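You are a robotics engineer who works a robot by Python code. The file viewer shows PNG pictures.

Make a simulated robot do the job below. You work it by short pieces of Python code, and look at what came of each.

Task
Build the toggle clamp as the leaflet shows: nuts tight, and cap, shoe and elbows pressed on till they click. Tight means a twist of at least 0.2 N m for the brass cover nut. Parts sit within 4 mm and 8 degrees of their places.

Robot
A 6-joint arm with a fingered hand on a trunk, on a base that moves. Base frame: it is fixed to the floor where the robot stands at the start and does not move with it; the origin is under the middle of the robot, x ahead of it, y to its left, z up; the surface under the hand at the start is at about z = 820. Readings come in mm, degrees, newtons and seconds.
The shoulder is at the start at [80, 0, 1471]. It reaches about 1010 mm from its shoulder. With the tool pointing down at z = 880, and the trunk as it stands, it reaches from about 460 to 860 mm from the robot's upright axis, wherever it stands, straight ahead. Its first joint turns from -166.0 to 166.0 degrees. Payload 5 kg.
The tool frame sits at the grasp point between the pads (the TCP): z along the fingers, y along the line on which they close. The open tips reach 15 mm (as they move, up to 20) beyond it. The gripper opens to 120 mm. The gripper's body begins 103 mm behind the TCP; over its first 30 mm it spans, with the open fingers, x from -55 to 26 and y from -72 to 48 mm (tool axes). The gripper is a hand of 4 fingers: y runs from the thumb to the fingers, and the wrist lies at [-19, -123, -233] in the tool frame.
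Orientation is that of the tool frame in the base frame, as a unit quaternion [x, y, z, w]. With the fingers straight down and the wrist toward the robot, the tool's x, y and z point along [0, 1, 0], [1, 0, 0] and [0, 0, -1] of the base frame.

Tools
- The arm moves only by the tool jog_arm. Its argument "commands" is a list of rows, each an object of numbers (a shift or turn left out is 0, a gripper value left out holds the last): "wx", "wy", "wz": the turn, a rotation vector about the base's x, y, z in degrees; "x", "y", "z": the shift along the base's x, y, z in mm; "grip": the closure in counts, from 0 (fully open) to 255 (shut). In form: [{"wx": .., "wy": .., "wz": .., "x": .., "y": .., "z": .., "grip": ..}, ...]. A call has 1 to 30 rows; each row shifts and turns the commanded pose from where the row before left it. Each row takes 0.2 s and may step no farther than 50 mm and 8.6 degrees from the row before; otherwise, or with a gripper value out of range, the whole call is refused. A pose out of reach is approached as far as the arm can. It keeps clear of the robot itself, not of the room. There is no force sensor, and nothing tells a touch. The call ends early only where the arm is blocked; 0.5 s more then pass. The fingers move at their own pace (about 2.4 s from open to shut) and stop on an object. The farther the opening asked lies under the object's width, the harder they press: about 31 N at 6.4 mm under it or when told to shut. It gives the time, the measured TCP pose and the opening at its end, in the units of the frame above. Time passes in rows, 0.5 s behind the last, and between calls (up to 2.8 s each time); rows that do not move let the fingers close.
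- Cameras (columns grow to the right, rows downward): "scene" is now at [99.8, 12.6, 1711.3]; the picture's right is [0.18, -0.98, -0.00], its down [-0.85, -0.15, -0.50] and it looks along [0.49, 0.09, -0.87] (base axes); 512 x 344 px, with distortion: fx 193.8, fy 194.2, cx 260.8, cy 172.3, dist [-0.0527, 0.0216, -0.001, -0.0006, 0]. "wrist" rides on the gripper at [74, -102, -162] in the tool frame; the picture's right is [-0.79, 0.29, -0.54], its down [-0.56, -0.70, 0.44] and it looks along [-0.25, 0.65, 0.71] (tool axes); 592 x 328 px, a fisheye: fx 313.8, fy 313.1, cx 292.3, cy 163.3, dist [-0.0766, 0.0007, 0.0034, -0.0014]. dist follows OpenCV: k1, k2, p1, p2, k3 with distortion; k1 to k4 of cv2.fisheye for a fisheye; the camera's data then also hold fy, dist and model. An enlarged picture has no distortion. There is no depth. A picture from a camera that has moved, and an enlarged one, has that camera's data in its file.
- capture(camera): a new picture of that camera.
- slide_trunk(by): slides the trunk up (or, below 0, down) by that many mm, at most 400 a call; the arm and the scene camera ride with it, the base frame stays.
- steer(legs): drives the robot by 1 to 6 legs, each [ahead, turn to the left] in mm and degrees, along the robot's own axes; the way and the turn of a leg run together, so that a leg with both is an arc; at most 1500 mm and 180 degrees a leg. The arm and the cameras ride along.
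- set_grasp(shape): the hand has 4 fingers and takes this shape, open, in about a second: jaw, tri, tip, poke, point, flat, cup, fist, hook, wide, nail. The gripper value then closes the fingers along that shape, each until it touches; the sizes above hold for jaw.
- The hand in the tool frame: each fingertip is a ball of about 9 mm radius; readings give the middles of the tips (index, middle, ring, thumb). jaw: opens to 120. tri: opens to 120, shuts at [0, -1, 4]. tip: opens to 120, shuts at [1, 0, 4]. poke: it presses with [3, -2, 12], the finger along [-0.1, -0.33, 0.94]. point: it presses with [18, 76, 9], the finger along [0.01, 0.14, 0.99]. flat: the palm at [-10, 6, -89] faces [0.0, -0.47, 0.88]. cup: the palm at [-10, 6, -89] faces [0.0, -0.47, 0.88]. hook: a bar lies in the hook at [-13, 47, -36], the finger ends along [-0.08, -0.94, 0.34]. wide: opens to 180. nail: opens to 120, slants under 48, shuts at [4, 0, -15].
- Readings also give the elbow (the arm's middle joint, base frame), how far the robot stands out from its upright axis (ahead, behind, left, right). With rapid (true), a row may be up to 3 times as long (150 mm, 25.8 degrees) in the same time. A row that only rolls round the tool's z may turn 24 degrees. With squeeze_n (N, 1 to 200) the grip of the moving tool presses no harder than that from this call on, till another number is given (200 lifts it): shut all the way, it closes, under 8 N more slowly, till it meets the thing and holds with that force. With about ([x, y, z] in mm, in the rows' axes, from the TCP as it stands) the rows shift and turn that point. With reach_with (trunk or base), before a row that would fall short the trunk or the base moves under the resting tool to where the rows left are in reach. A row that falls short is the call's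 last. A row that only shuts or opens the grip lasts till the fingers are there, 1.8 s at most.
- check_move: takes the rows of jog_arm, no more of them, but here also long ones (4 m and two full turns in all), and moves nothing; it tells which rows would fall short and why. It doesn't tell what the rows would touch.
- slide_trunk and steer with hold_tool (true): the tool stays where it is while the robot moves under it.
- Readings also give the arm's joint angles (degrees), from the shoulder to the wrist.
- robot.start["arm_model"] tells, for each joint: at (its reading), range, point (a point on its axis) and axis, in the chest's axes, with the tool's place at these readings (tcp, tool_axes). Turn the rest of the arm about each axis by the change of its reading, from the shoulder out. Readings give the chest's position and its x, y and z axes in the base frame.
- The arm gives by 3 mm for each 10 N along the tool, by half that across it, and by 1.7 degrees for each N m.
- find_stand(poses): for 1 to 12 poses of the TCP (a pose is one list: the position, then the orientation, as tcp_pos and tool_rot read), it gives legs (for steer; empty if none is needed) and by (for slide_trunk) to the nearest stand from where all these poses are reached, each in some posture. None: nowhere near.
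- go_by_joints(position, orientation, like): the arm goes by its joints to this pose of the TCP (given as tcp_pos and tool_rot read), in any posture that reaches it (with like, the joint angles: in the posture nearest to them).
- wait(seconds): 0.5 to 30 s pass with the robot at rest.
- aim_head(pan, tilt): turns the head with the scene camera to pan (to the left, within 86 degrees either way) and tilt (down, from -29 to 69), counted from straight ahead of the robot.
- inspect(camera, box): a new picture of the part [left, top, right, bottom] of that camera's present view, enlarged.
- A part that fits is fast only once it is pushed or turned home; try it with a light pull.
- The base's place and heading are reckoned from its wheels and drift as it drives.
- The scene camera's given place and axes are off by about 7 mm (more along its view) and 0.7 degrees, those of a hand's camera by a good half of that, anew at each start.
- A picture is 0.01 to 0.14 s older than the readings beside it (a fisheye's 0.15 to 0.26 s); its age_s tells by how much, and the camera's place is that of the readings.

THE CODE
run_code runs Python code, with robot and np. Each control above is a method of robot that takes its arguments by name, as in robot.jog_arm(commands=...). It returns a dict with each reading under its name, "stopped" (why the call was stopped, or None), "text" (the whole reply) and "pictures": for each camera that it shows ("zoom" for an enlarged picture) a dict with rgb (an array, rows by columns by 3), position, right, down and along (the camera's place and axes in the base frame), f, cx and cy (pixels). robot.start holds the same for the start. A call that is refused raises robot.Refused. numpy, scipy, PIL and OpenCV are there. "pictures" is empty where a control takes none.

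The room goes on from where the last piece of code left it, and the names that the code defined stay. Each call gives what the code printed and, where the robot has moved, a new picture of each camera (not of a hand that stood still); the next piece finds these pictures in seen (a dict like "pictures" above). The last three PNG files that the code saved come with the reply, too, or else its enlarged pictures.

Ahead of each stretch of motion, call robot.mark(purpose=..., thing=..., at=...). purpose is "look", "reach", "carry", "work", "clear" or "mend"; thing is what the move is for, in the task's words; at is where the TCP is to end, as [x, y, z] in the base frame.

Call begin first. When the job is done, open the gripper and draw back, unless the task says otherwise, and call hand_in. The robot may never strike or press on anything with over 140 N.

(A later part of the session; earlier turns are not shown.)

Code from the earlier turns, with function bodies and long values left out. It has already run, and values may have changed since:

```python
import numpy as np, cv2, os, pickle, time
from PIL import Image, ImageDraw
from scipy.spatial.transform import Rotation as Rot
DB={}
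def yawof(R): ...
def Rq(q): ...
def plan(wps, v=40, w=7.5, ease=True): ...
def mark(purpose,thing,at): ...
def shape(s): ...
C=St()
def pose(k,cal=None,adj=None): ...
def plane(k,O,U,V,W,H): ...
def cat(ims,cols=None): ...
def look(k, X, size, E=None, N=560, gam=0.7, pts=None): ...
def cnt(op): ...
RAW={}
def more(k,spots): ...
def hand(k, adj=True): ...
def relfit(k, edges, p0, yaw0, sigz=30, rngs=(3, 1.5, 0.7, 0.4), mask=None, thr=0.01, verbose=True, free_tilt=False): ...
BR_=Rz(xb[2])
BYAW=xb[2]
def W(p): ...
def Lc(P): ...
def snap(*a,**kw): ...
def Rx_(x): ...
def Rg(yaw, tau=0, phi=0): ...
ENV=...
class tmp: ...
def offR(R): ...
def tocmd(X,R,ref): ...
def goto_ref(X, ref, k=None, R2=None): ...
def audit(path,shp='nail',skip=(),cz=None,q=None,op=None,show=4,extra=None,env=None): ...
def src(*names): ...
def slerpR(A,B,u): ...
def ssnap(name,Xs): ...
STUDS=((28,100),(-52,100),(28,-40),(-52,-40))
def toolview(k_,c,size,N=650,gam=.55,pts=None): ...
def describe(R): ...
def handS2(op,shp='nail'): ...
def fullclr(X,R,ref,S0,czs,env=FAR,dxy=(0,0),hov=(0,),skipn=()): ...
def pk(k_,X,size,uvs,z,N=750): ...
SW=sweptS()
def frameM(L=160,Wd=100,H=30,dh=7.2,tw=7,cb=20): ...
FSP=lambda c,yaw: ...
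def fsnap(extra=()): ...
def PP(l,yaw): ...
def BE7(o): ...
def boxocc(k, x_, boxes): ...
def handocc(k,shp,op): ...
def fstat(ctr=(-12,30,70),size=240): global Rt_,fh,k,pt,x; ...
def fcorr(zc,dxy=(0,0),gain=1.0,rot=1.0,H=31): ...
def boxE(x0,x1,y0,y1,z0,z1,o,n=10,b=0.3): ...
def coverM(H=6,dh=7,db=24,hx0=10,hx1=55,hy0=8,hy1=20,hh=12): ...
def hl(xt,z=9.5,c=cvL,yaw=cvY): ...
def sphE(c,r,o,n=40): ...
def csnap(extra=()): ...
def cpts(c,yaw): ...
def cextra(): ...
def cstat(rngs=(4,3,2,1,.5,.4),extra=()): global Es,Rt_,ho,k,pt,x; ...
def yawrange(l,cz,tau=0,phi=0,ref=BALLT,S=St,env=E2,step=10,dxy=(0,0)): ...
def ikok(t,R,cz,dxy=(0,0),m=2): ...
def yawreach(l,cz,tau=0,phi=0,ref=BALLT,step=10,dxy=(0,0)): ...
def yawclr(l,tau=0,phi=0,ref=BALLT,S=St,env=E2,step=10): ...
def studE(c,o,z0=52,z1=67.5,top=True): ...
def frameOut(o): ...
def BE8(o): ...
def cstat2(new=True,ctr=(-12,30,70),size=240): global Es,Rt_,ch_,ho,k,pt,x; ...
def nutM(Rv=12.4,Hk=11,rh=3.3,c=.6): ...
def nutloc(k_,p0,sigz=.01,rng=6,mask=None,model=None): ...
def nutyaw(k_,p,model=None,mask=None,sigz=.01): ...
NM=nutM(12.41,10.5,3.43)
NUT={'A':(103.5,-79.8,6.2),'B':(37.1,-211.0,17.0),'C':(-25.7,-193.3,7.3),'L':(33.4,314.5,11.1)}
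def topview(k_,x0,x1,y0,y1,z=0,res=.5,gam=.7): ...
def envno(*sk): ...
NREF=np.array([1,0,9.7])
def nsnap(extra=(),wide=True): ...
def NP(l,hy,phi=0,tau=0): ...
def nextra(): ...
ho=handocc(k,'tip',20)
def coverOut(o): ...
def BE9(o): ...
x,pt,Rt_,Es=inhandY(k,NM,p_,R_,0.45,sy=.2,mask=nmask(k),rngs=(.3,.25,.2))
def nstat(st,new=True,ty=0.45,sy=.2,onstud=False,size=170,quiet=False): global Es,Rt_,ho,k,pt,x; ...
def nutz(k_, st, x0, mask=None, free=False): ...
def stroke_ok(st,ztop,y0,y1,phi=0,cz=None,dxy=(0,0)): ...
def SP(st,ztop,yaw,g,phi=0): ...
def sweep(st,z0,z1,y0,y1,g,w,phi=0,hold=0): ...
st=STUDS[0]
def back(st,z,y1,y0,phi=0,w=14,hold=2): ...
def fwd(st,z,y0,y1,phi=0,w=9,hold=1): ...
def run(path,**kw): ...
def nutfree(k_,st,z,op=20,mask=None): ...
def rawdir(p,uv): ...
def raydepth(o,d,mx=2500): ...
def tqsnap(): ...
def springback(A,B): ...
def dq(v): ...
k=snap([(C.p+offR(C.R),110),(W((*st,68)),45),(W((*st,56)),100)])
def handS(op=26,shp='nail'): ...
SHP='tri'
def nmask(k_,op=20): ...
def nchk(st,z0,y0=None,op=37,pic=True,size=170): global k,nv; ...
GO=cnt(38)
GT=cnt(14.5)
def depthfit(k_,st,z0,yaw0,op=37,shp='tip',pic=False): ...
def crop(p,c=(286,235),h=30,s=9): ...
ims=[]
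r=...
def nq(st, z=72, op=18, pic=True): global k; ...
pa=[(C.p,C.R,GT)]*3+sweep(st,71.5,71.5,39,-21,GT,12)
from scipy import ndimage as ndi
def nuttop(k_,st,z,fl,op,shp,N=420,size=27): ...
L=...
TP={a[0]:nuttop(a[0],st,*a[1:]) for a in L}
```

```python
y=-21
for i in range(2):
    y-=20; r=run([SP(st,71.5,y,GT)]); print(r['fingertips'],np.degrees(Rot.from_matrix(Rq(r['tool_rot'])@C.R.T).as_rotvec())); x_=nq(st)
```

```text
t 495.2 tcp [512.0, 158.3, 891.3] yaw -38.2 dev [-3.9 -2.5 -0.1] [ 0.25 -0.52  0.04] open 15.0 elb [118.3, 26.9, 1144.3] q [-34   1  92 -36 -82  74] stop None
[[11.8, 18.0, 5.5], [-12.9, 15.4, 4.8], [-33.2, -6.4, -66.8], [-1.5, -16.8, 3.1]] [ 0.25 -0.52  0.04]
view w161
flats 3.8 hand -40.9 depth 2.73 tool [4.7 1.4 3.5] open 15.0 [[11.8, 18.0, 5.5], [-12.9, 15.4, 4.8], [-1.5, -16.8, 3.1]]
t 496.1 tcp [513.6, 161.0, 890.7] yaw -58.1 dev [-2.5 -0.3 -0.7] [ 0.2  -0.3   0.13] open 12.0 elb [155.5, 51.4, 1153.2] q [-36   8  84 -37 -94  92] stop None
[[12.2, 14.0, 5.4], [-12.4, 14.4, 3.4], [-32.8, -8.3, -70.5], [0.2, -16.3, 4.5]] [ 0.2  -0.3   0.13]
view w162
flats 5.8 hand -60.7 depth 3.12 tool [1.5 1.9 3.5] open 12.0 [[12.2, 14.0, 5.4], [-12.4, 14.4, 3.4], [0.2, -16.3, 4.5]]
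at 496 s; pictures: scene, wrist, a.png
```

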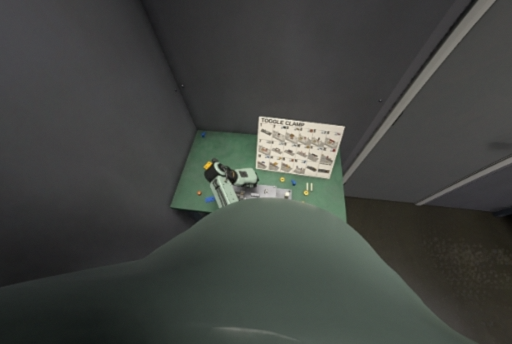

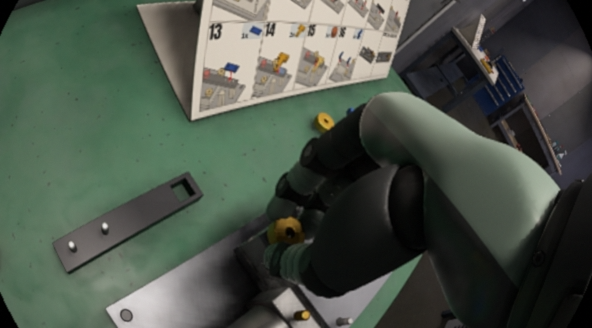

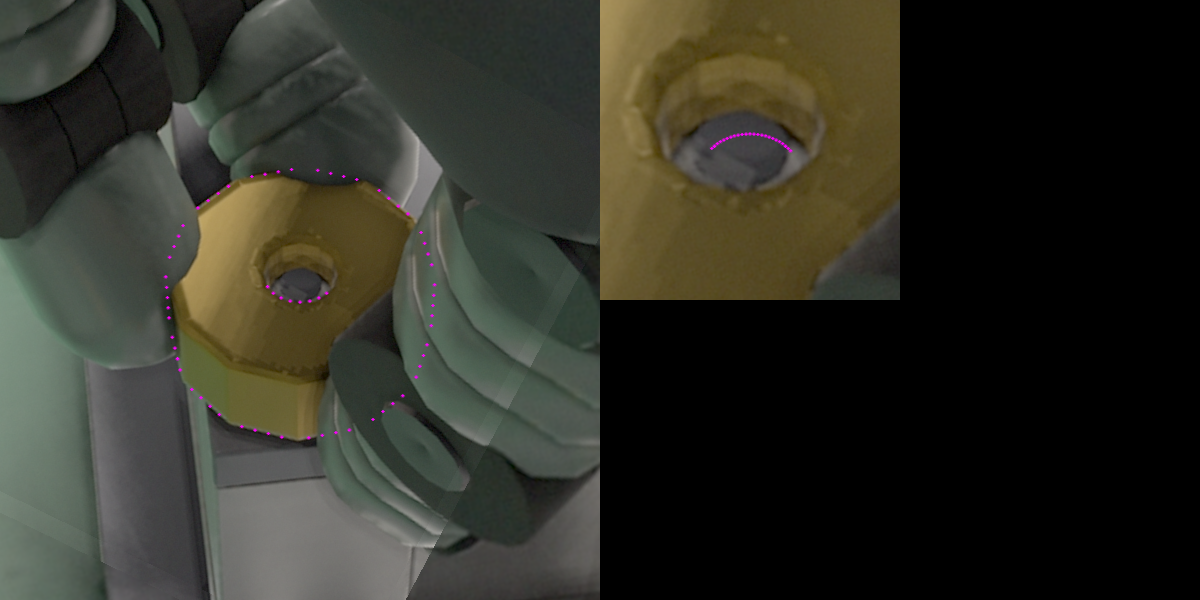

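```python
ims=[]
for kk in ('w160','w161','w162'):
    nm=nmask(kk,18); x_,xt,E=nutloc(kk,W((*st,72)),rng=3,mask=nm); x_,xt,E=nutyaw(kk,x_[:3],mask=nm)
    x2,xt,E=relfit(kk,NM,x_[:3],x_[3],sigz=.01,rngs=(1,.6,.4,.3),mask=nm,free_tilt=True,verbose=False); print(kk,(x2[3]-BYAW-15)%30,x2[4:],xt,DB[kk][0].get('age_s'),[z.get('age_s') for z in DB[kk][1:]])
    t,R=hand(kk); o=pose(kk)[0]
    ims.append(toolview(kk,(0,0,8),70,N=600,gam=.55,pts=[(11.7,17,10),(-10.5,17,10),(0.5,-17,9),(1,1.5,4)]))
k=snap([(W((*st,67)),45),(W((*st,70)),22)],wide=False); nm=nmask(k,18); x_,xt,E=nutloc(k,W((*st,72)),rng=3,mask=nm); x_,xt,E=nutyaw(k,x_[:3],mask=nm)
x2,xt,E=relfit(k,NM,x_[:3],x_[3],sigz=.01,rngs=(1,.6,.4,.3),mask=nm,free_tilt=True,verbose=False); print(k,(x2[3]-BYAW-15)%30,x2[4:],xt)
ims.append(toolview(k,(0,0,8),70,N=600,gam=.55,pts=[(11.7,17,10),(-10.5,17,10),(0.5,-17,9),(1,1.5,4)]))
cat(ims,2).save('a.png')
```

```text
w160 6.560957689098029 [ 0.57 -1.11] [1.89 1.98 4.89] 0.251 [0.251, 0.251, 0.251]
w161 3.921910710490934 [ 0.52 -0.26] [4.61 1.39 3.5 ] 0.231 [0.231, 0.231, 0.231]
w162 6.845892122538437 [-0.01 -0.86] [1.43 1.86 3.47] 0.228 [0.251, 0.251, 0.251]
view w163
w163 6.860708458031098 [-0.25 -1.45] [1.43 1.7  3.31]
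at 496 s; pictures: a.png
```

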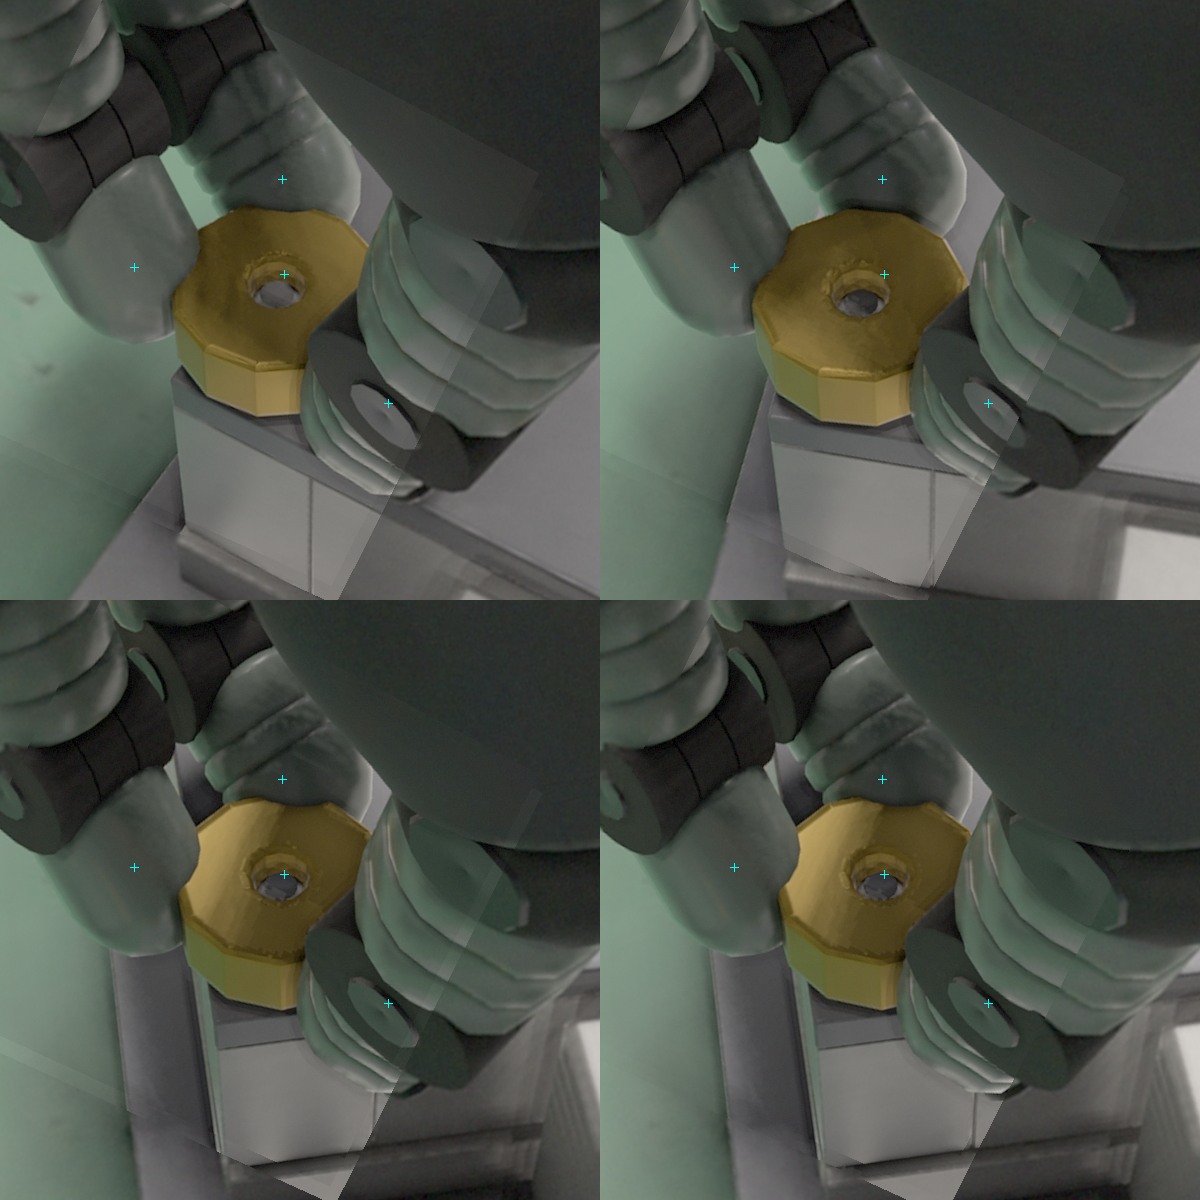

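```python
TQ0=tqsnap()
run([(C.p,C.R,GO)]*4); print(C.r['fingertips'])
x_=nq(st,op=38)
TQ1=tqsnap(); sb=springback(TQ0,TQ1)
x_=nq(st,op=38)
```

```text
t 498.0 tcp [512.3, 161.0, 892.7] yaw -58.0 dev [-3.8 -0.3  1.3] [ 0.09 -0.33  0.24] open 34.7 elb [155.5, 51.4, 1153.2] q [-36   8  84 -37 -94  92] stop None
[[11.2, 28.0, 4.5], [-12.4, 28.3, 5.4], [-32.9, -8.1, -64.7], [0.1, -29.2, 4.1]]
view w164
flats 7.7 hand -60.7 depth 2.68 tool [1.9 2.  4.4] open 34.7 [[11.2, 28.0, 4.5], [-12.4, 28.3, 5.4], [0.1, -29.2, 4.1]]
121 pts; shift [-0.38 -0.54  0.11] turn [-0.25 -0.03  0.13] sd [0.   0.01 0.  ] res 0.004 => twist about -0.08 N m
view w165
flats 8.1 hand -60.7 depth 2.67 tool [2.  2.  4.4] open 34.7 [[11.2, 28.0, 4.5], [-12.4, 28.3, 5.4], [0.1, -29.2, 4.1]]
at 507 s; pictures: scene, wrist, a.png
```

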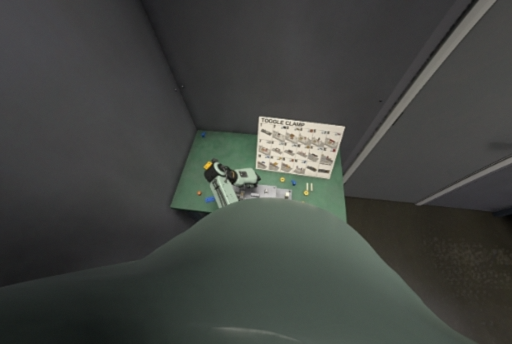

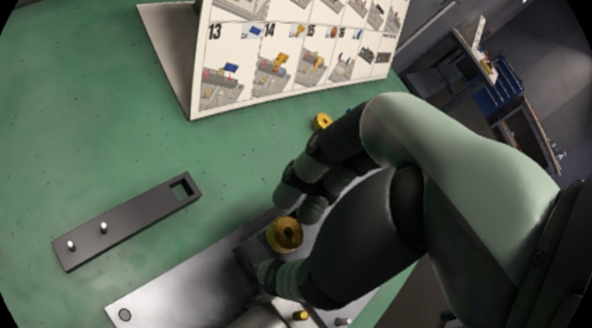

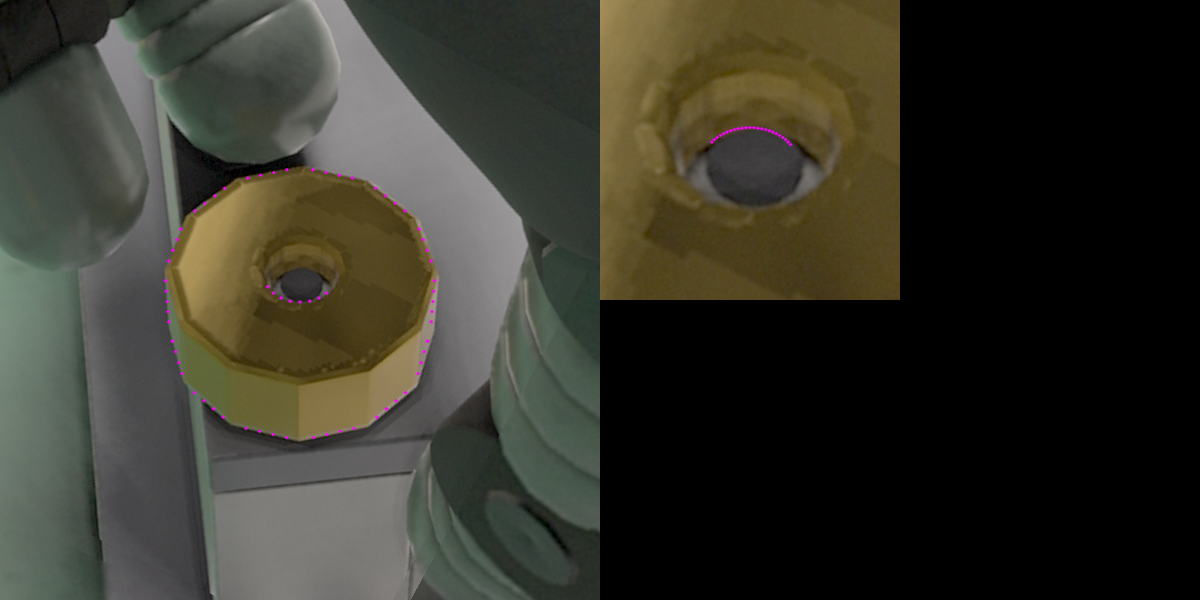

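```python
SHP='tip'; NG=np.array([1.7,0.45,4.2])
Rn=Rg(66.2+BYAW,0,0); Xn=W((103.5,-79.8,10.3)); pn=tocmd(Xn,Rn,NREF)-[0,.6,0]; g=cnt(38)
pa1=[(C.p+[0,0,d],C.R,GO) for d in (10,25,38)]
audit(pa1,'tri',skip=('table',),op=38,show=3)
print(fullclr(C.p+offR(C.R)+[0,0,38],C.R,np.zeros(3),SW,(1551,),env=ENV))
with tmp(pa1[-1][0],C.R,0): pa=plan([(tocmd(W((70,-10,108)),slerpR(C.R,Rn,.55),NREF),slerpR(C.R,Rn,.55),g),(pn+[-6,6,62],slerpR(C.R,Rn,.92),g),(pn+[0,0,24],Rn,g)],v=30,w=8.4)
pa+=[pa[-1]]*2
q=audit(pa,'tip',skip=('table',),show=6); print(np.round(q)); audit([(pn,Rn,g)],'tip',skip=('table',),q=q,show=6)
```

```text
margins [128.3  74.1  57.  126.6  16.2  80.9] err 0.00 max step [0.  0.1 2.6 0.2 2.  1.5]
rows 3 [(7.4, 'thumb', 'nutFL', 0), (9.6, 'mid', 'frame', 0), (17.2, 'thumb', 'sFL', 0)]
(23.3, 1551, [(23.3, 'sweep', 'nutFL'), (28.0, 'sweep', 'sFL'), (28.7, 'sweep', 'crank')], array([-36.,   8.,  90., -37., -99.,  88.]))
margins [129.3  62.7  43.3 126.4  18.8  80.7] err 0.02 max step [ 4.8  3.9  8.4  8.4  5.7 13.7]
rows 20 [(13.4, 'thumb', 'elbowN', 17), (15.0, 'thumb', 'nutA', 17), (22.7, 'thumb', 'nutFL', 1), (25.3, 'thumb', 'sFR', 10), (26.4, 'thumb', 'sFL', 1), (30.4, 'ring', 'board', 17)]
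[ 15.  22.  59.  38. -79. -91.]
margins [148.5  89.3  50.1 125.7  39.9  77.4] err 0.01 max step 
rows 1 [(5.4, 'thumb', 'elbowN', 0), (6.2, 'index', 'nutA', 0), (18.4, 'ring', 'board', 0), (24.6, 'ring', 'wedge', 0), (29.7, 'index', 'foot', 0), (29.8, 'thumb', 'base', 0)]
at 507 s; pictures: none, as the robot has not moved
```

```python
Rn=Rg(36.2+BYAW,0,0); pn=tocmd(Xn,Rn,NREF)-[0,.6,0]
with tmp(pa1[-1][0],C.R,0): pa=plan([(tocmd(W((70,-10,108)),slerpR(C.R,Rn,.55),NREF),slerpR(C.R,Rn,.55),g),(pn+[-6,6,62],slerpR(C.R,Rn,.92),g),(pn+[0,0,24],Rn,g)],v=24,w=8.4)
pa+=[pa[-1]]*2
q=audit(pa,'tip',skip=('table',),show=6); print(np.round(q)); audit([(pn,Rn,g)],'tip',skip=('table',),q=q,show=6)
audit(pa[:8],'tip',skip=('table',),op=110,show=4)
```

```text
margins [129.5  63.5  44.  126.8  18.9  88.1] err 0.02 max step [ 5.2  3.   6.1  8.4  5.9 13.8]
rows 17 [(14.9, 'thumb', 'nutA', 14), (22.9, 'thumb', 'nutFL', 1), (23.7, 'thumb', 'sFR', 8), (25.4, 'thumb', 'elbowN', 14), (26.0, 'thumb', 'sFL', 1), (27.1, 'thumb', 'frame', 9)]
[ 14.  11.  74.  32. -65. -61.]
margins [150.1  78.1  66.9 130.7  54.  107.8] err 0.00 max step 
rows 1 [(6.3, 'index', 'nutA', 0), (16.8, 'index', 'board', 0), (17.3, 'thumb', 'base', 0), (18.0, 'index', 'foot', 0), (22.5, 'thumb', 'elbowN', 0), (22.7, 'index', 'wedge', 0)]
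margins [129.5  63.5  44.  126.8  18.9  88.1] err 0.02 max step [ 5.2  2.7  3.3  8.2  5.9 13.7]
rows 8 [(17.0, 'thumb', 'crank', 7), (29.1, 'thumb', 'handle', 3), (29.7, 'thumb', 'nutFL', 2), (34.8, 'thumb', 'port1', 1)]
at 507 s; pictures: none, as the robot has not moved
```

```python
mark('clear','brass cover nut',np.array(C.r['tcp_pos'])+[0,0,38]); run(pa1,quiet=True)
mark('reach','brass cover nut',Xn-Rn@NREF); shape('tip')
pa=plan([(tocmd(W((70,-10,108)),slerpR(C.R,Rn,.55),NREF),slerpR(C.R,Rn,.55),g),(pn+[-6,6,62],slerpR(C.R,Rn,.92),g),(pn+[0,0,24],Rn,g)],v=24,w=8.4); pa+=[pa[-1]]*2
run(pa)
def nlook(n):
    global k,x,ho
    Xn=W((*NUT[n][:2],10)); k=snap([(Xn,45),(Xn,100)],wide=False); ho=handocc(k,'tip',38)
    x,xt,E=nutloc(k,W((*NUT[n][:2],15.5)),mask=ho); x,xt,E=nutyaw(k,x[:3],mask=ho)
    t,R=hand(k); print(Lc(x[:3]),(x[3]-BYAW-15)%30,xt,describe(R),t-C.p-offR(C.R))
    Image.fromarray(look(k,x[:3]+[0,0,8],110,E,N=800)).save('a.png')
nlook('A')
```

```text
tip 107.5 [[1.0, 68.2, 2.4], [-11.5, -3.0, -51.1], [-32.9, -8.1, -64.7], [0.1, -68.4, 1.3]]
t 513.6 tcp [600.2, -18.0, 858.9] yaw 39.2 dev [-2.1 -1.8 -0.9] [0.25 0.26 0.16] open 35.7 elb [190.8, -28.8, 1160.1] q [ 14  11  74  32 -65 -62] stop None
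view w166
[102.84 -80.29  15.5 ] 6.925012150573679 [ 2.64  0.77 27.51] yaw 36.4 tau 0.4 phi -0.1 [-0.1  -1.79 -1.03]
at 514 s; pictures: scene, wrist, a.png
```

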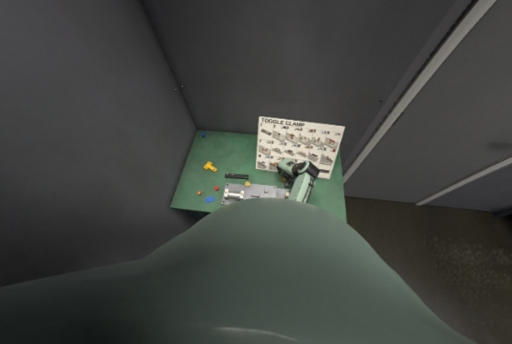

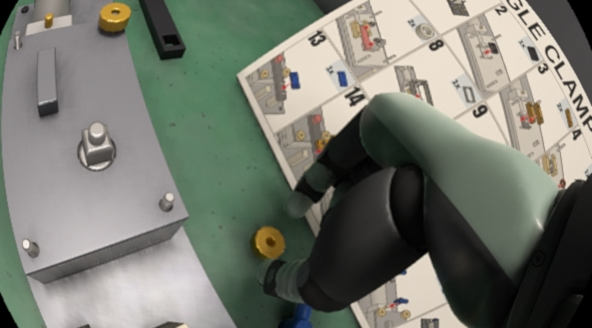

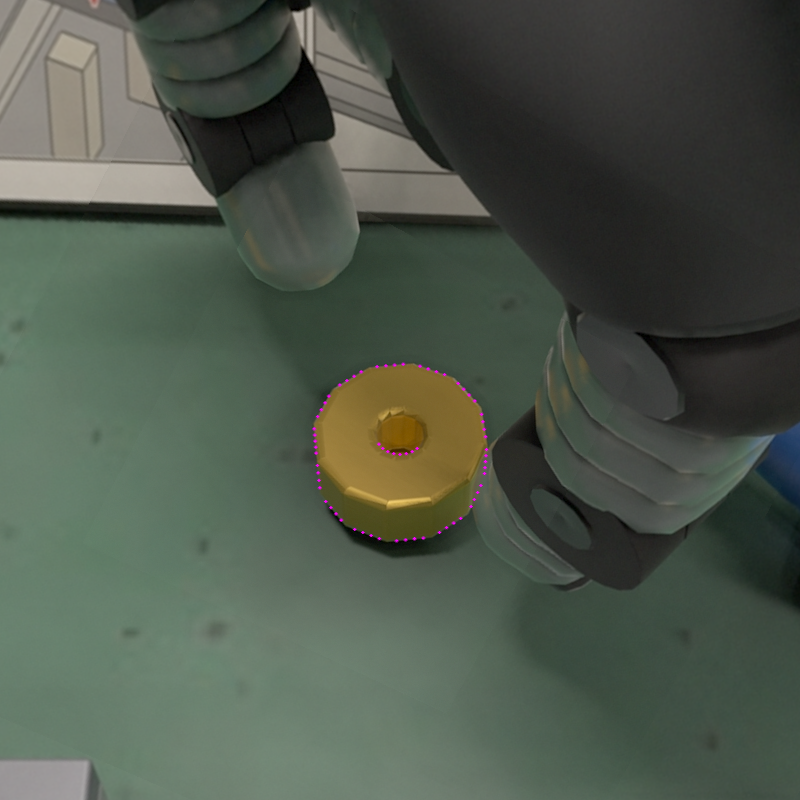

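```python
more(k,[(W((0,0,66)),50)]); Image.fromarray(look(k,W((0,0,66)),50,N=600)).save('a.png')
st=STUDS[2]; print(st)
for a,b in ((120,-120),(126,-114),(130,-125)): print(a,b,*stroke_ok(st,75,a,b))
print(stroke_ok(st,90,120,110),stroke_ok(st,90,126,110))
for op in (22,31,33,35):
    S=handS2(op,'tip'); e=envno('table','frame','sFR','nutA')
    print(op,min((fullclr(W((*st,66.5)),Rg(y_+BYAW,0,0),np.array([1.7,.45,9.7]),S,(),env=e)[2][0],y_) for y_ in range(-120,127,3)))
```

```text
(28, -40)
120 -120 [ -19.    -8.5   62.   -37.  -113.1 -126.7    0. ] [ 13.8  23.6 102.6  37.  -57.2 127.8   0. ]
126 -114 [ -19.    -8.5   59.7  -37.1 -111.2 -131.7    0. ] [ 13.7  25.  102.7  37.  -57.3 122.5   0. ]
130 -125 [ -19.    -8.5   58.2  -37.1 -114.4 -135.1    0. ] [ 13.7  25.9 102.6  37.  -57.4 132.3   0. ]
(array([   7.8,   20.6,   65.2,   29.5, -111.6, -125.2,    0. ]), array([   9.5,   23.1,   69.2,   32.5, -108.6, -116.9,    0. ])) (array([   6.7,   20.6,   63. ,   27.3, -113.2, -130.3,    0. ]), array([   9.5,   24.5,   69.2,   32.5, -108.6, -116.9,    0. ]))
22 ((4.1, 'thumb', 'crank'), -60)
31 ((-0.1, 'thumb', 'crank'), -60)
33 ((-1.1, 'thumb', 'crank'), -60)
35 ((-2.1, 'thumb', 'crank'), -60)
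at 514 s; pictures: a.png
```

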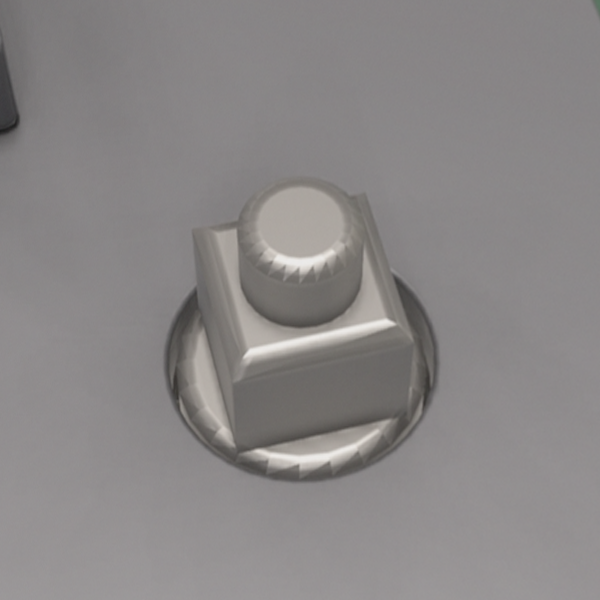

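```python
NTOP=np.array([1.6,0.3,4.4])
def npick():
    global pt,Rt_
    t,R=hand(k); p,R2=goto_ref(x[:3],NTOP,k)
    pa=plan([(p,R2)],v=9); pa+=[pa[-1]]*2+[(pa[-1][0],R2,255)]*3
    run(pa,squeeze_n=20,quiet=True); print([f_ for f_ in C.r['fingertips'] if f_[2]>-10],C.r['opening'])
    pt=np.array([2.2,0.45,3.9]); Rt_=R.T@Rx_(x)
npick()
ENV.pop('nutA',None); mark('carry','brass cover nut',W((*st,80)))
pa=plan([(C.p+[0,0,14],C.R),NP((95,-75,65),50),NP((60,-55,93),92),NP((*st,92),120),NP((*st,89.5),120)],v=20,w=8); pa+=[pa[-1]]*3
q=audit(pa,'tip',skip=('table',),op=22,extra=nextra(),show=6); print(np.round(q))
```

```text
[[1.8, 11.6, 5.2], [-0.1, -13.6, 3.5]] 4.9
margins [148.9  77.5  62.9 127.    3.6  46.8] err 0.02 max step [1.4 1.3 2.3 1.8 6.5 5.8]
rows 17 [(4.8, 'part', 'sFR', 13), (12.8, 'index', 'crank', 13), (17.5, 'part', 'frame', 13), (22.3, 'ring', 'board', 0), (26.3, 'thumb', 'elbowN', 0), (26.5, 'thumb', 'base', 0)]
[   8.   23.   65.   29. -111. -125.]
at 517 s; pictures: scene, wrist
```

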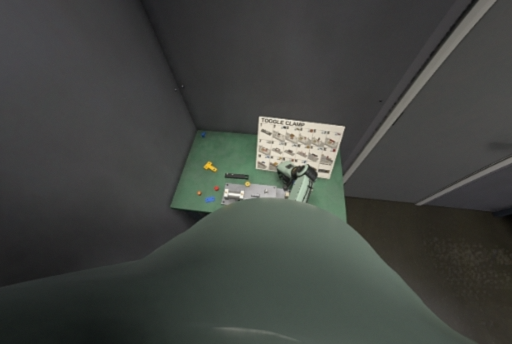

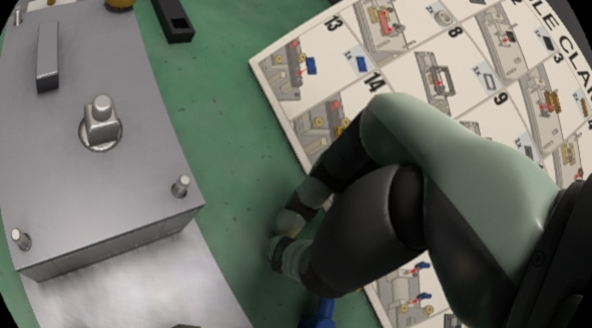

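```python
Xn=W((103.5,-79.8,10)); k=snap([(Xn,60),(Xn,160)]); ssnap('s167',[Xn,W((60,-80,0)),W((140,-80,0)),W((100,-30,0)),W((100,-130,0))])
cat([look(k,Xn,110,N=800,gam=.5),look('s167',Xn,260,N=800,gam=.6)]).save('a.png'); print(C.r['text'][:900])
```

```text
view w167
t: 516.7
tcp_pos: [598.0, -15.5, 836.4]
tool_rot: [0.43, 0.903, 0.0, -0.004]
opening: 4.9
shape: tip
fingertips: [[1.8, 11.6, 5.2], [-11.2, -3.9, -55.8], [-32.9, -8.2, -66.1], [-0.1, -13.6, 3.5]]
joint angles: [14.2, 11.7, 0.0, 69.4, 33.4, -61.7, -64.2]
elbow: [196.6, -29.9, 1159.6]
joints allow a turn about the tool's z of: [160.0, -60.0]
trunk travel left (down, up): [-830.0, 10.0]
robot x, y, heading: [1.7, -0.5, 0.2]
stands out: [667.0, 296.0, 338.0, 338.0]
chest position: [-0.2, -0.1, 1550.4]
chest axes: [[1.0, 0.0, 0.0], [0.0, 1.0, 0.0], [0.0, 0.0, 1.0]]
head pan, tilt: [10.3, 60.0]
at 517 s; pictures: a.png
```

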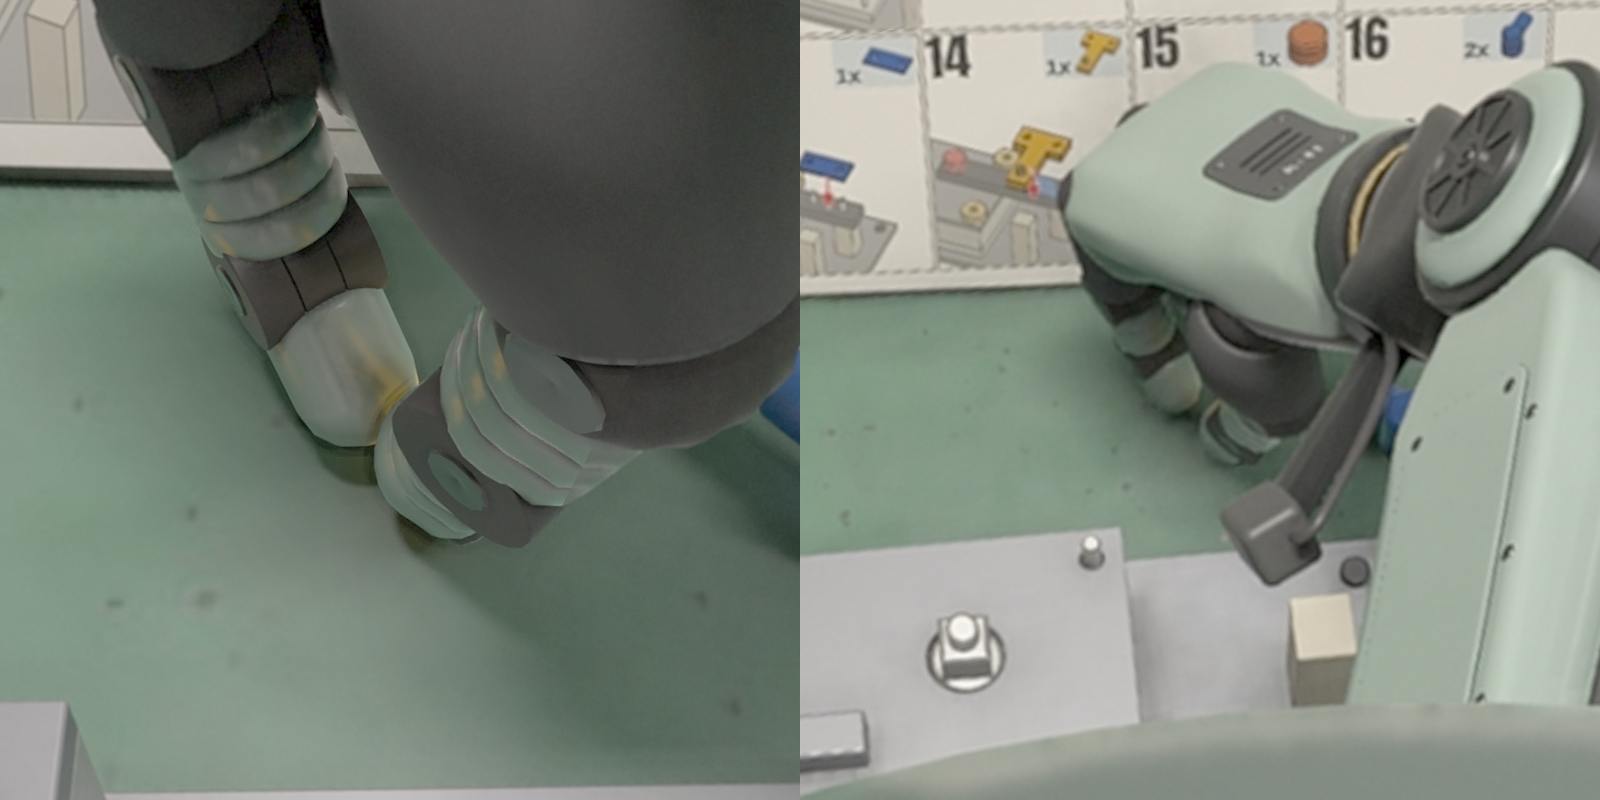

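```python
ssnap('s168',[W((a,b,0)) for a in (-60,60,180) for b in (-330,-220,-110,0,110,220,330)])
Image.fromarray(topview('s168',-130,260,-420,420,z=5,res=.55)).save('a.png')
z=robot.inspect(camera='scene',box=[150,110,400,270])['pictures']['zoom']; Image.fromarray(z['rgb']).resize((1280,860)).save('b.png')
z=robot.inspect(camera='wrist',box=[200,150,400,328])['pictures']['zoom']; Image.fromarray(z['rgb']).resize((1000,int(1000*z['rgb'].shape[0]/z['rgb'].shape[1]))).save('c.png')
```

```text
at 517 s; pictures: a.png, b.png, c.png
```

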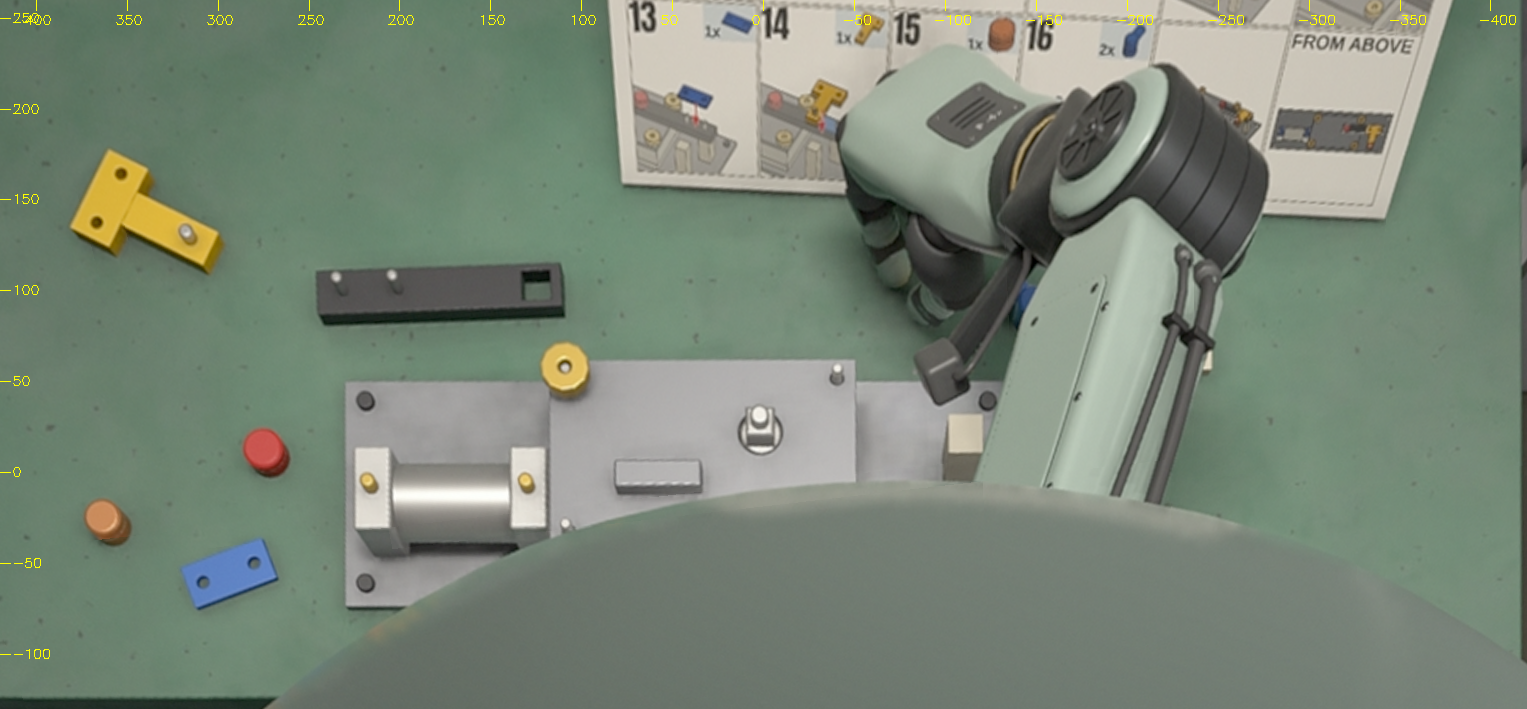

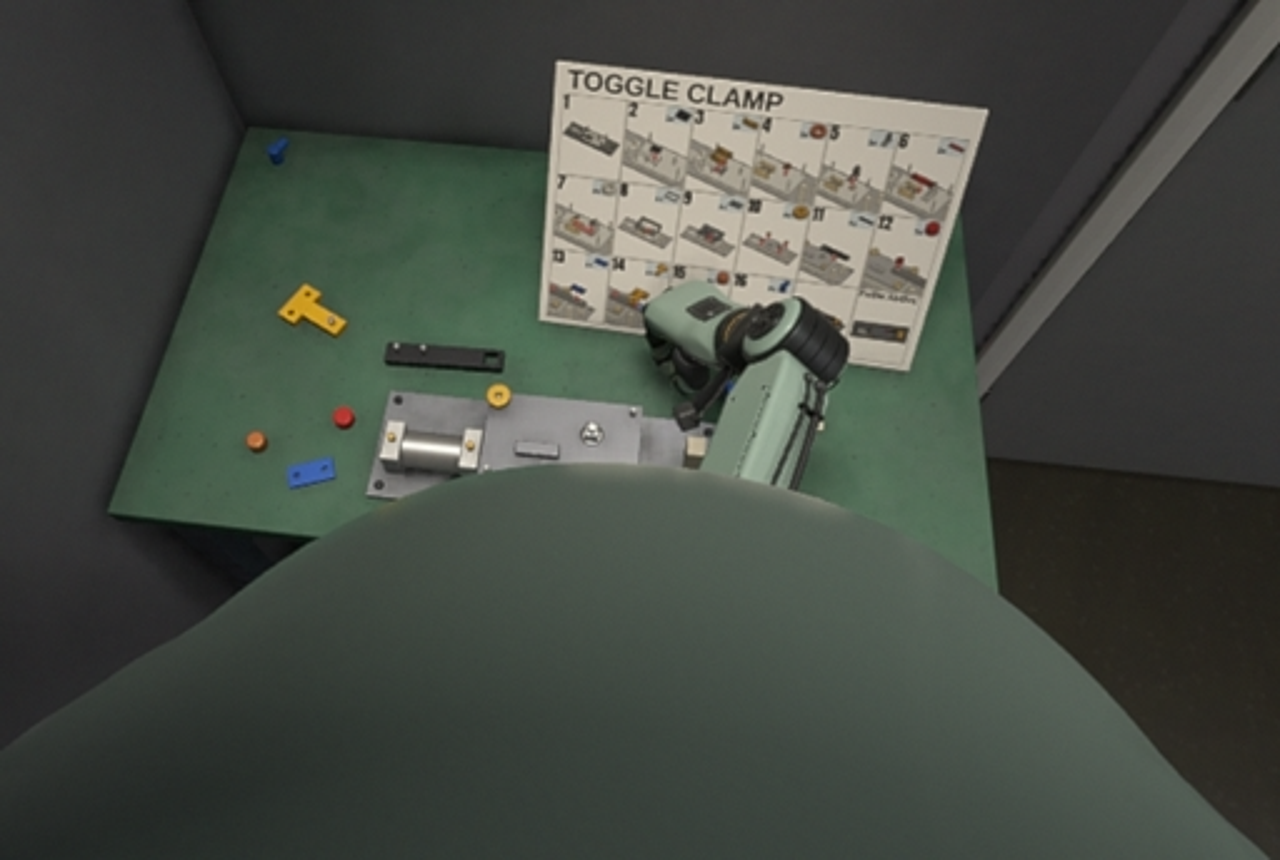

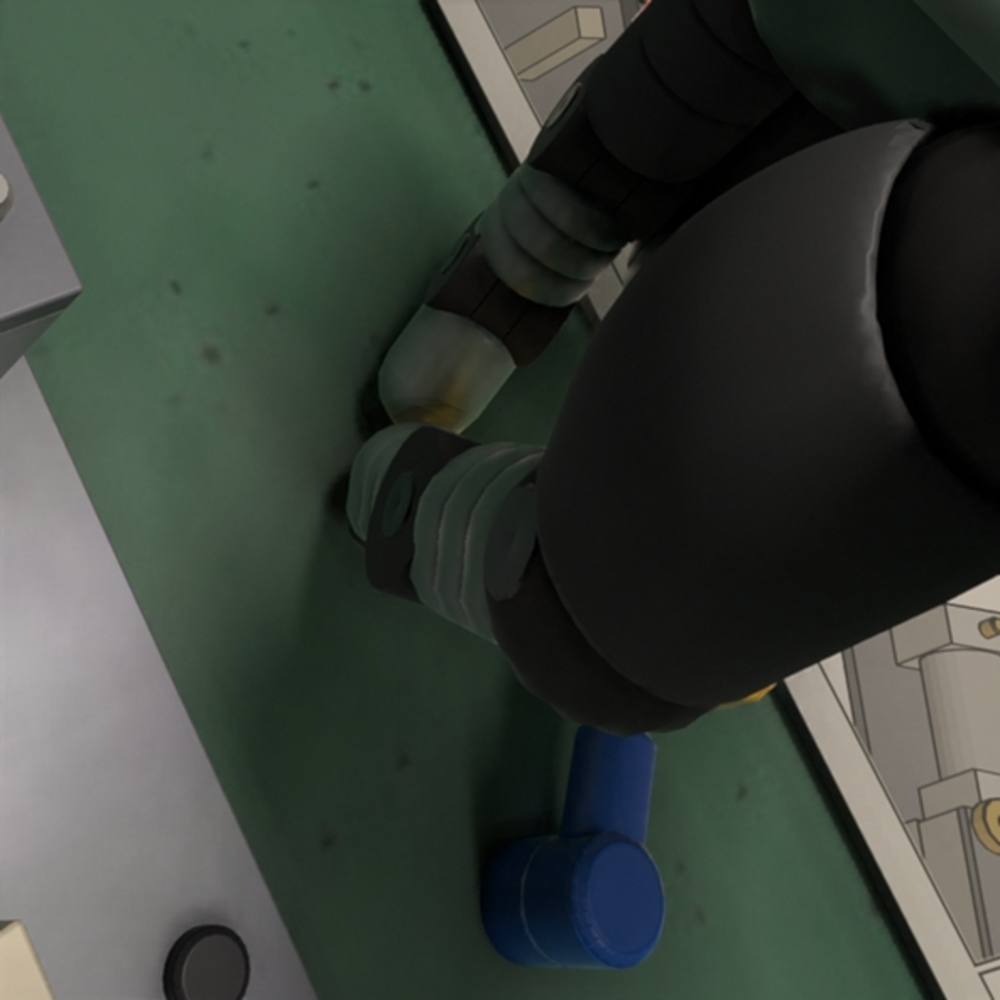

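```python
t,R=hand(k); print('old nut place in tool',R.T@(x[:3]-t),'dev',t-C.p-offR(C.R),describe(R))
more(k,[(W((135,-125,8)),70),(W((88,-143,12)),60)])
cat([look(k,W((120,-130,8)),110,N=800,gam=.5),look('w166',W((120,-130,8)),110,N=800,gam=.5)]).save('a.png')
cat([topview('s168',100,260,-380,110,z=5,res=.4),topview('s116',100,260,-380,110,z=5,res=.4)],1).save('b.png')
```

```text
old nut place in tool [-0.32  1.1   4.17] dev [-1.93 -0.81 -1.25] yaw 36.3 tau 0.4 phi -0.1
at 517 s; pictures: a.png, b.png
```

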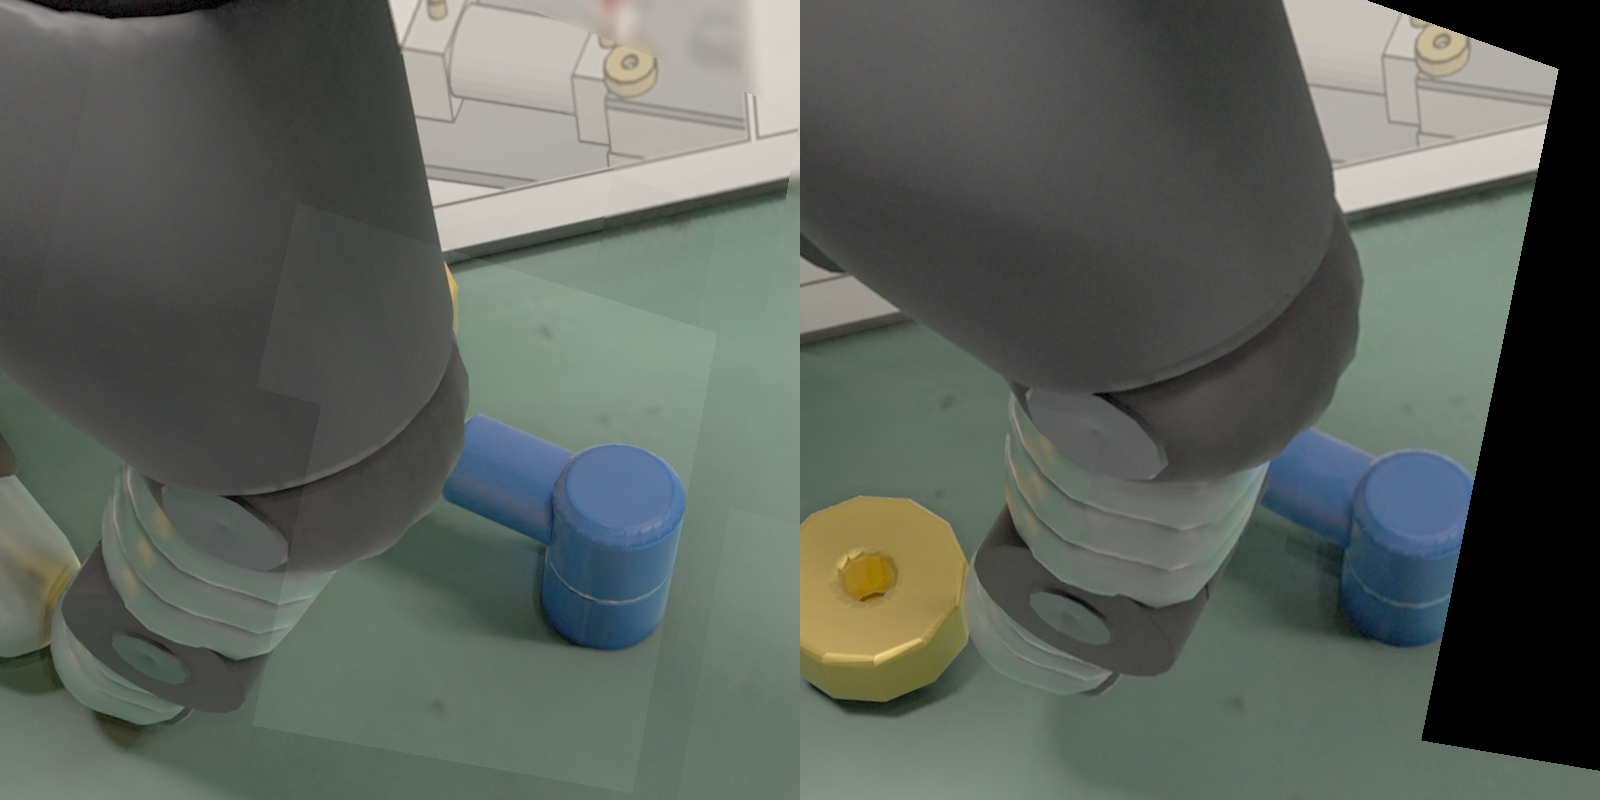

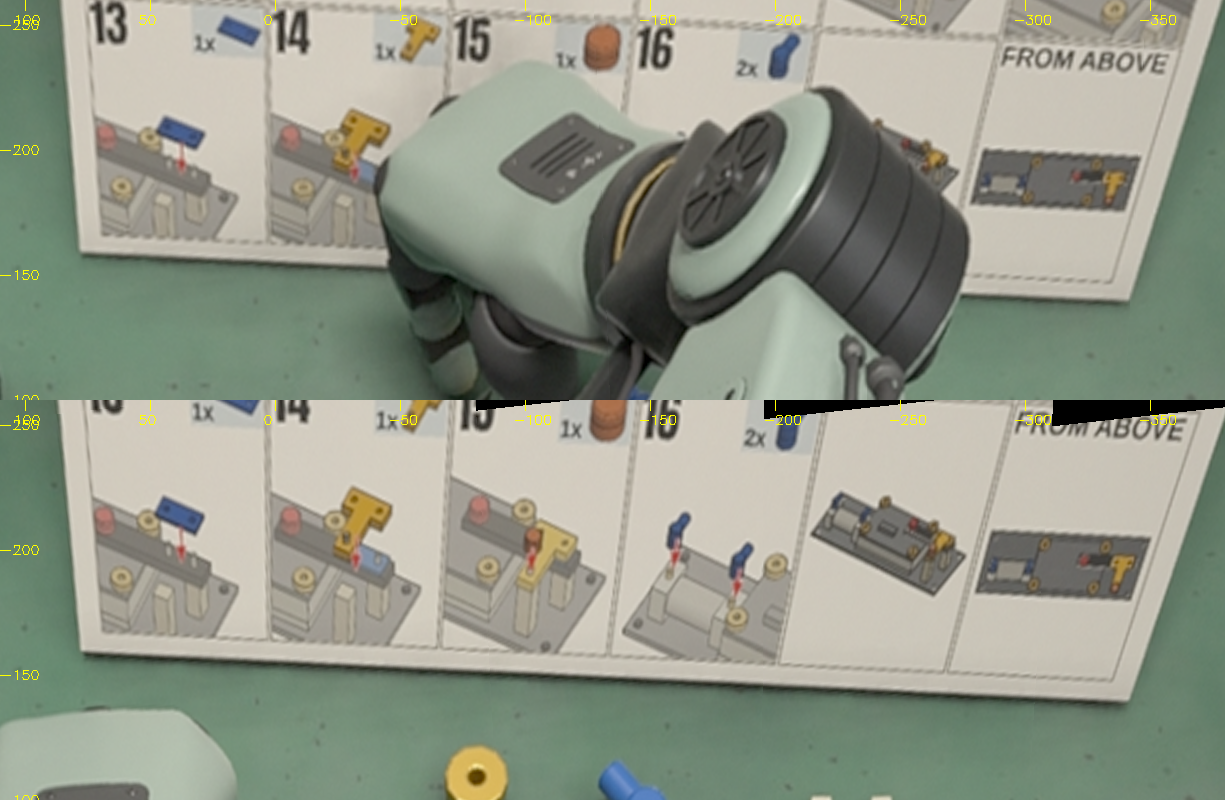

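```python
print(pk(k,W((120,-130,8)),110,[(457,290),(447,265)],15,N=800),pk(k,W((120,-130,8)),110,[(457,325)],6,N=800),Lc(pose(k)[0]))
print('elbow',pk(k,W((120,-130,8)),110,[(620,492)],25.5,N=800),pk(k,W((120,-130,8)),110,[(465,455)],19,N=800))
print('board foot',pk(k,W((120,-130,8)),110,[(450,262),(790,195)],0,N=800))
St=handS2(36,'tip'); l=(134,-117,10.3)
for tau in (0,-8,8):
    print(tau,*yawclr(l,tau=tau,S=St,env=envno('table','nutA'))); print(tau,yawreach(l,1550,tau=tau))
```

```text
[array([ 130.59, -142.41,   15.  ]), array([ 135.7 , -142.87,   15.  ])] [array([ 132.17, -143.27,    6.  ])] [-22.93 -78.04 183.89]
elbow [array([  83.29, -144.39,   25.5 ])] [array([  99.61, -131.32,   19.  ])]
board foot [array([ 150.25, -149.3 ,    0.  ]), array([ 145.87, -206.11,    0.  ])]
0 x|xxxxxxxo#|oxxxxxxxx|xxxxxxxxx|oxxxxxxxx| {('thumb', 'board'), ('cam', 'wedge'), ('cam', 'board'), ('index', 'board'), ('wrist', 'board'), ('ring', 'board')}
0 .|......###|#########|#######..|.........|
-8 x|xxxxxxxxx|oxxxxxxxx|xxxxxxxo#|oxxxxxxxx| {('thumb', 'board'), ('cam', 'wedge'), ('cam', 'board'), ('index', 'board'), ('ring', 'board')}
-8 .|........#|#########|#########|.........|
8 x|xxxxxxxo#|oxxxxxxxx|xxxxxxxxx|xxxxxxxxx| {('thumb', 'board'), ('ring', 'board'), ('wrist', 'board'), ('index', 'board')}
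8 .|.....####|#########|#####....|.........|
at 517 s; pictures: none, as the robot has not moved
```

```python
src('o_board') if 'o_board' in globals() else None
l=(135.5,-131,10.3); NUT['A']=(135.5,-131,0); e=envno('table','nutA')
for yaw in (74,80,86,92,98):
    for tau in (-8,-14,-20):
        r=fullclr(W(l),Rg(yaw+BYAW,tau,0),np.array([2,.4,9.7]),St,(1550,),env=e,hov=(0,30)); print(yaw,tau,r[0],r[2][:2])
for yaw in (-105,-100,-94,-88):
    r=fullclr(W(l),Rg(yaw+BYAW,6,0),np.array([2,.4,9.7]),St,(1550,),env=e,hov=(0,30)); print(yaw,6,r[0],r[2][:2])
print([ (round(float(ENV[n](np.array([[140,-131,10.]]))[0]),1),n) for n in ('board','wedge','foot')])
```

```text
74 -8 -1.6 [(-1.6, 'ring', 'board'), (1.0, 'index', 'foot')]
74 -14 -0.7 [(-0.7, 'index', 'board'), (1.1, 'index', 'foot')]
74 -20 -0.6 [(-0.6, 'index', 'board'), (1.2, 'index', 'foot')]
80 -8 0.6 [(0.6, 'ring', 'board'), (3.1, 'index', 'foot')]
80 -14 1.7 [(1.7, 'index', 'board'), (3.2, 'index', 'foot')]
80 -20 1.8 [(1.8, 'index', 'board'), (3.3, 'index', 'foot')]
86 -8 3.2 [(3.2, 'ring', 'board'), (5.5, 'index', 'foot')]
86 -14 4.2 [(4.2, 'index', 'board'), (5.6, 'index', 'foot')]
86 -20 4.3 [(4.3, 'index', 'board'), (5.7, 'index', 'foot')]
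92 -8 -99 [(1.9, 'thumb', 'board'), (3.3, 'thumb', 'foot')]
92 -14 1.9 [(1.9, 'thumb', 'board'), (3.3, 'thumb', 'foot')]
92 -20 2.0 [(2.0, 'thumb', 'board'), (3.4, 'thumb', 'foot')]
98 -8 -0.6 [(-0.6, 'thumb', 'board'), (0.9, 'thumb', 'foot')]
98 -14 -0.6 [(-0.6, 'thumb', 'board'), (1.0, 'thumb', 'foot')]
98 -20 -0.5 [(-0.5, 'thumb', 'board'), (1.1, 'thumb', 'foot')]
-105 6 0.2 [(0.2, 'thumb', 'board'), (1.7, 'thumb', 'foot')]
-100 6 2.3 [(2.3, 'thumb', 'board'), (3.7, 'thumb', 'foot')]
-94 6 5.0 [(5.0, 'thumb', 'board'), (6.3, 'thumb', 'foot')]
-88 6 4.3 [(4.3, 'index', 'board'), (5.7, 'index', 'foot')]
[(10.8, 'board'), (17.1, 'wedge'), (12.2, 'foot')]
at 517 s; pictures: none, as the robot has not moved
```

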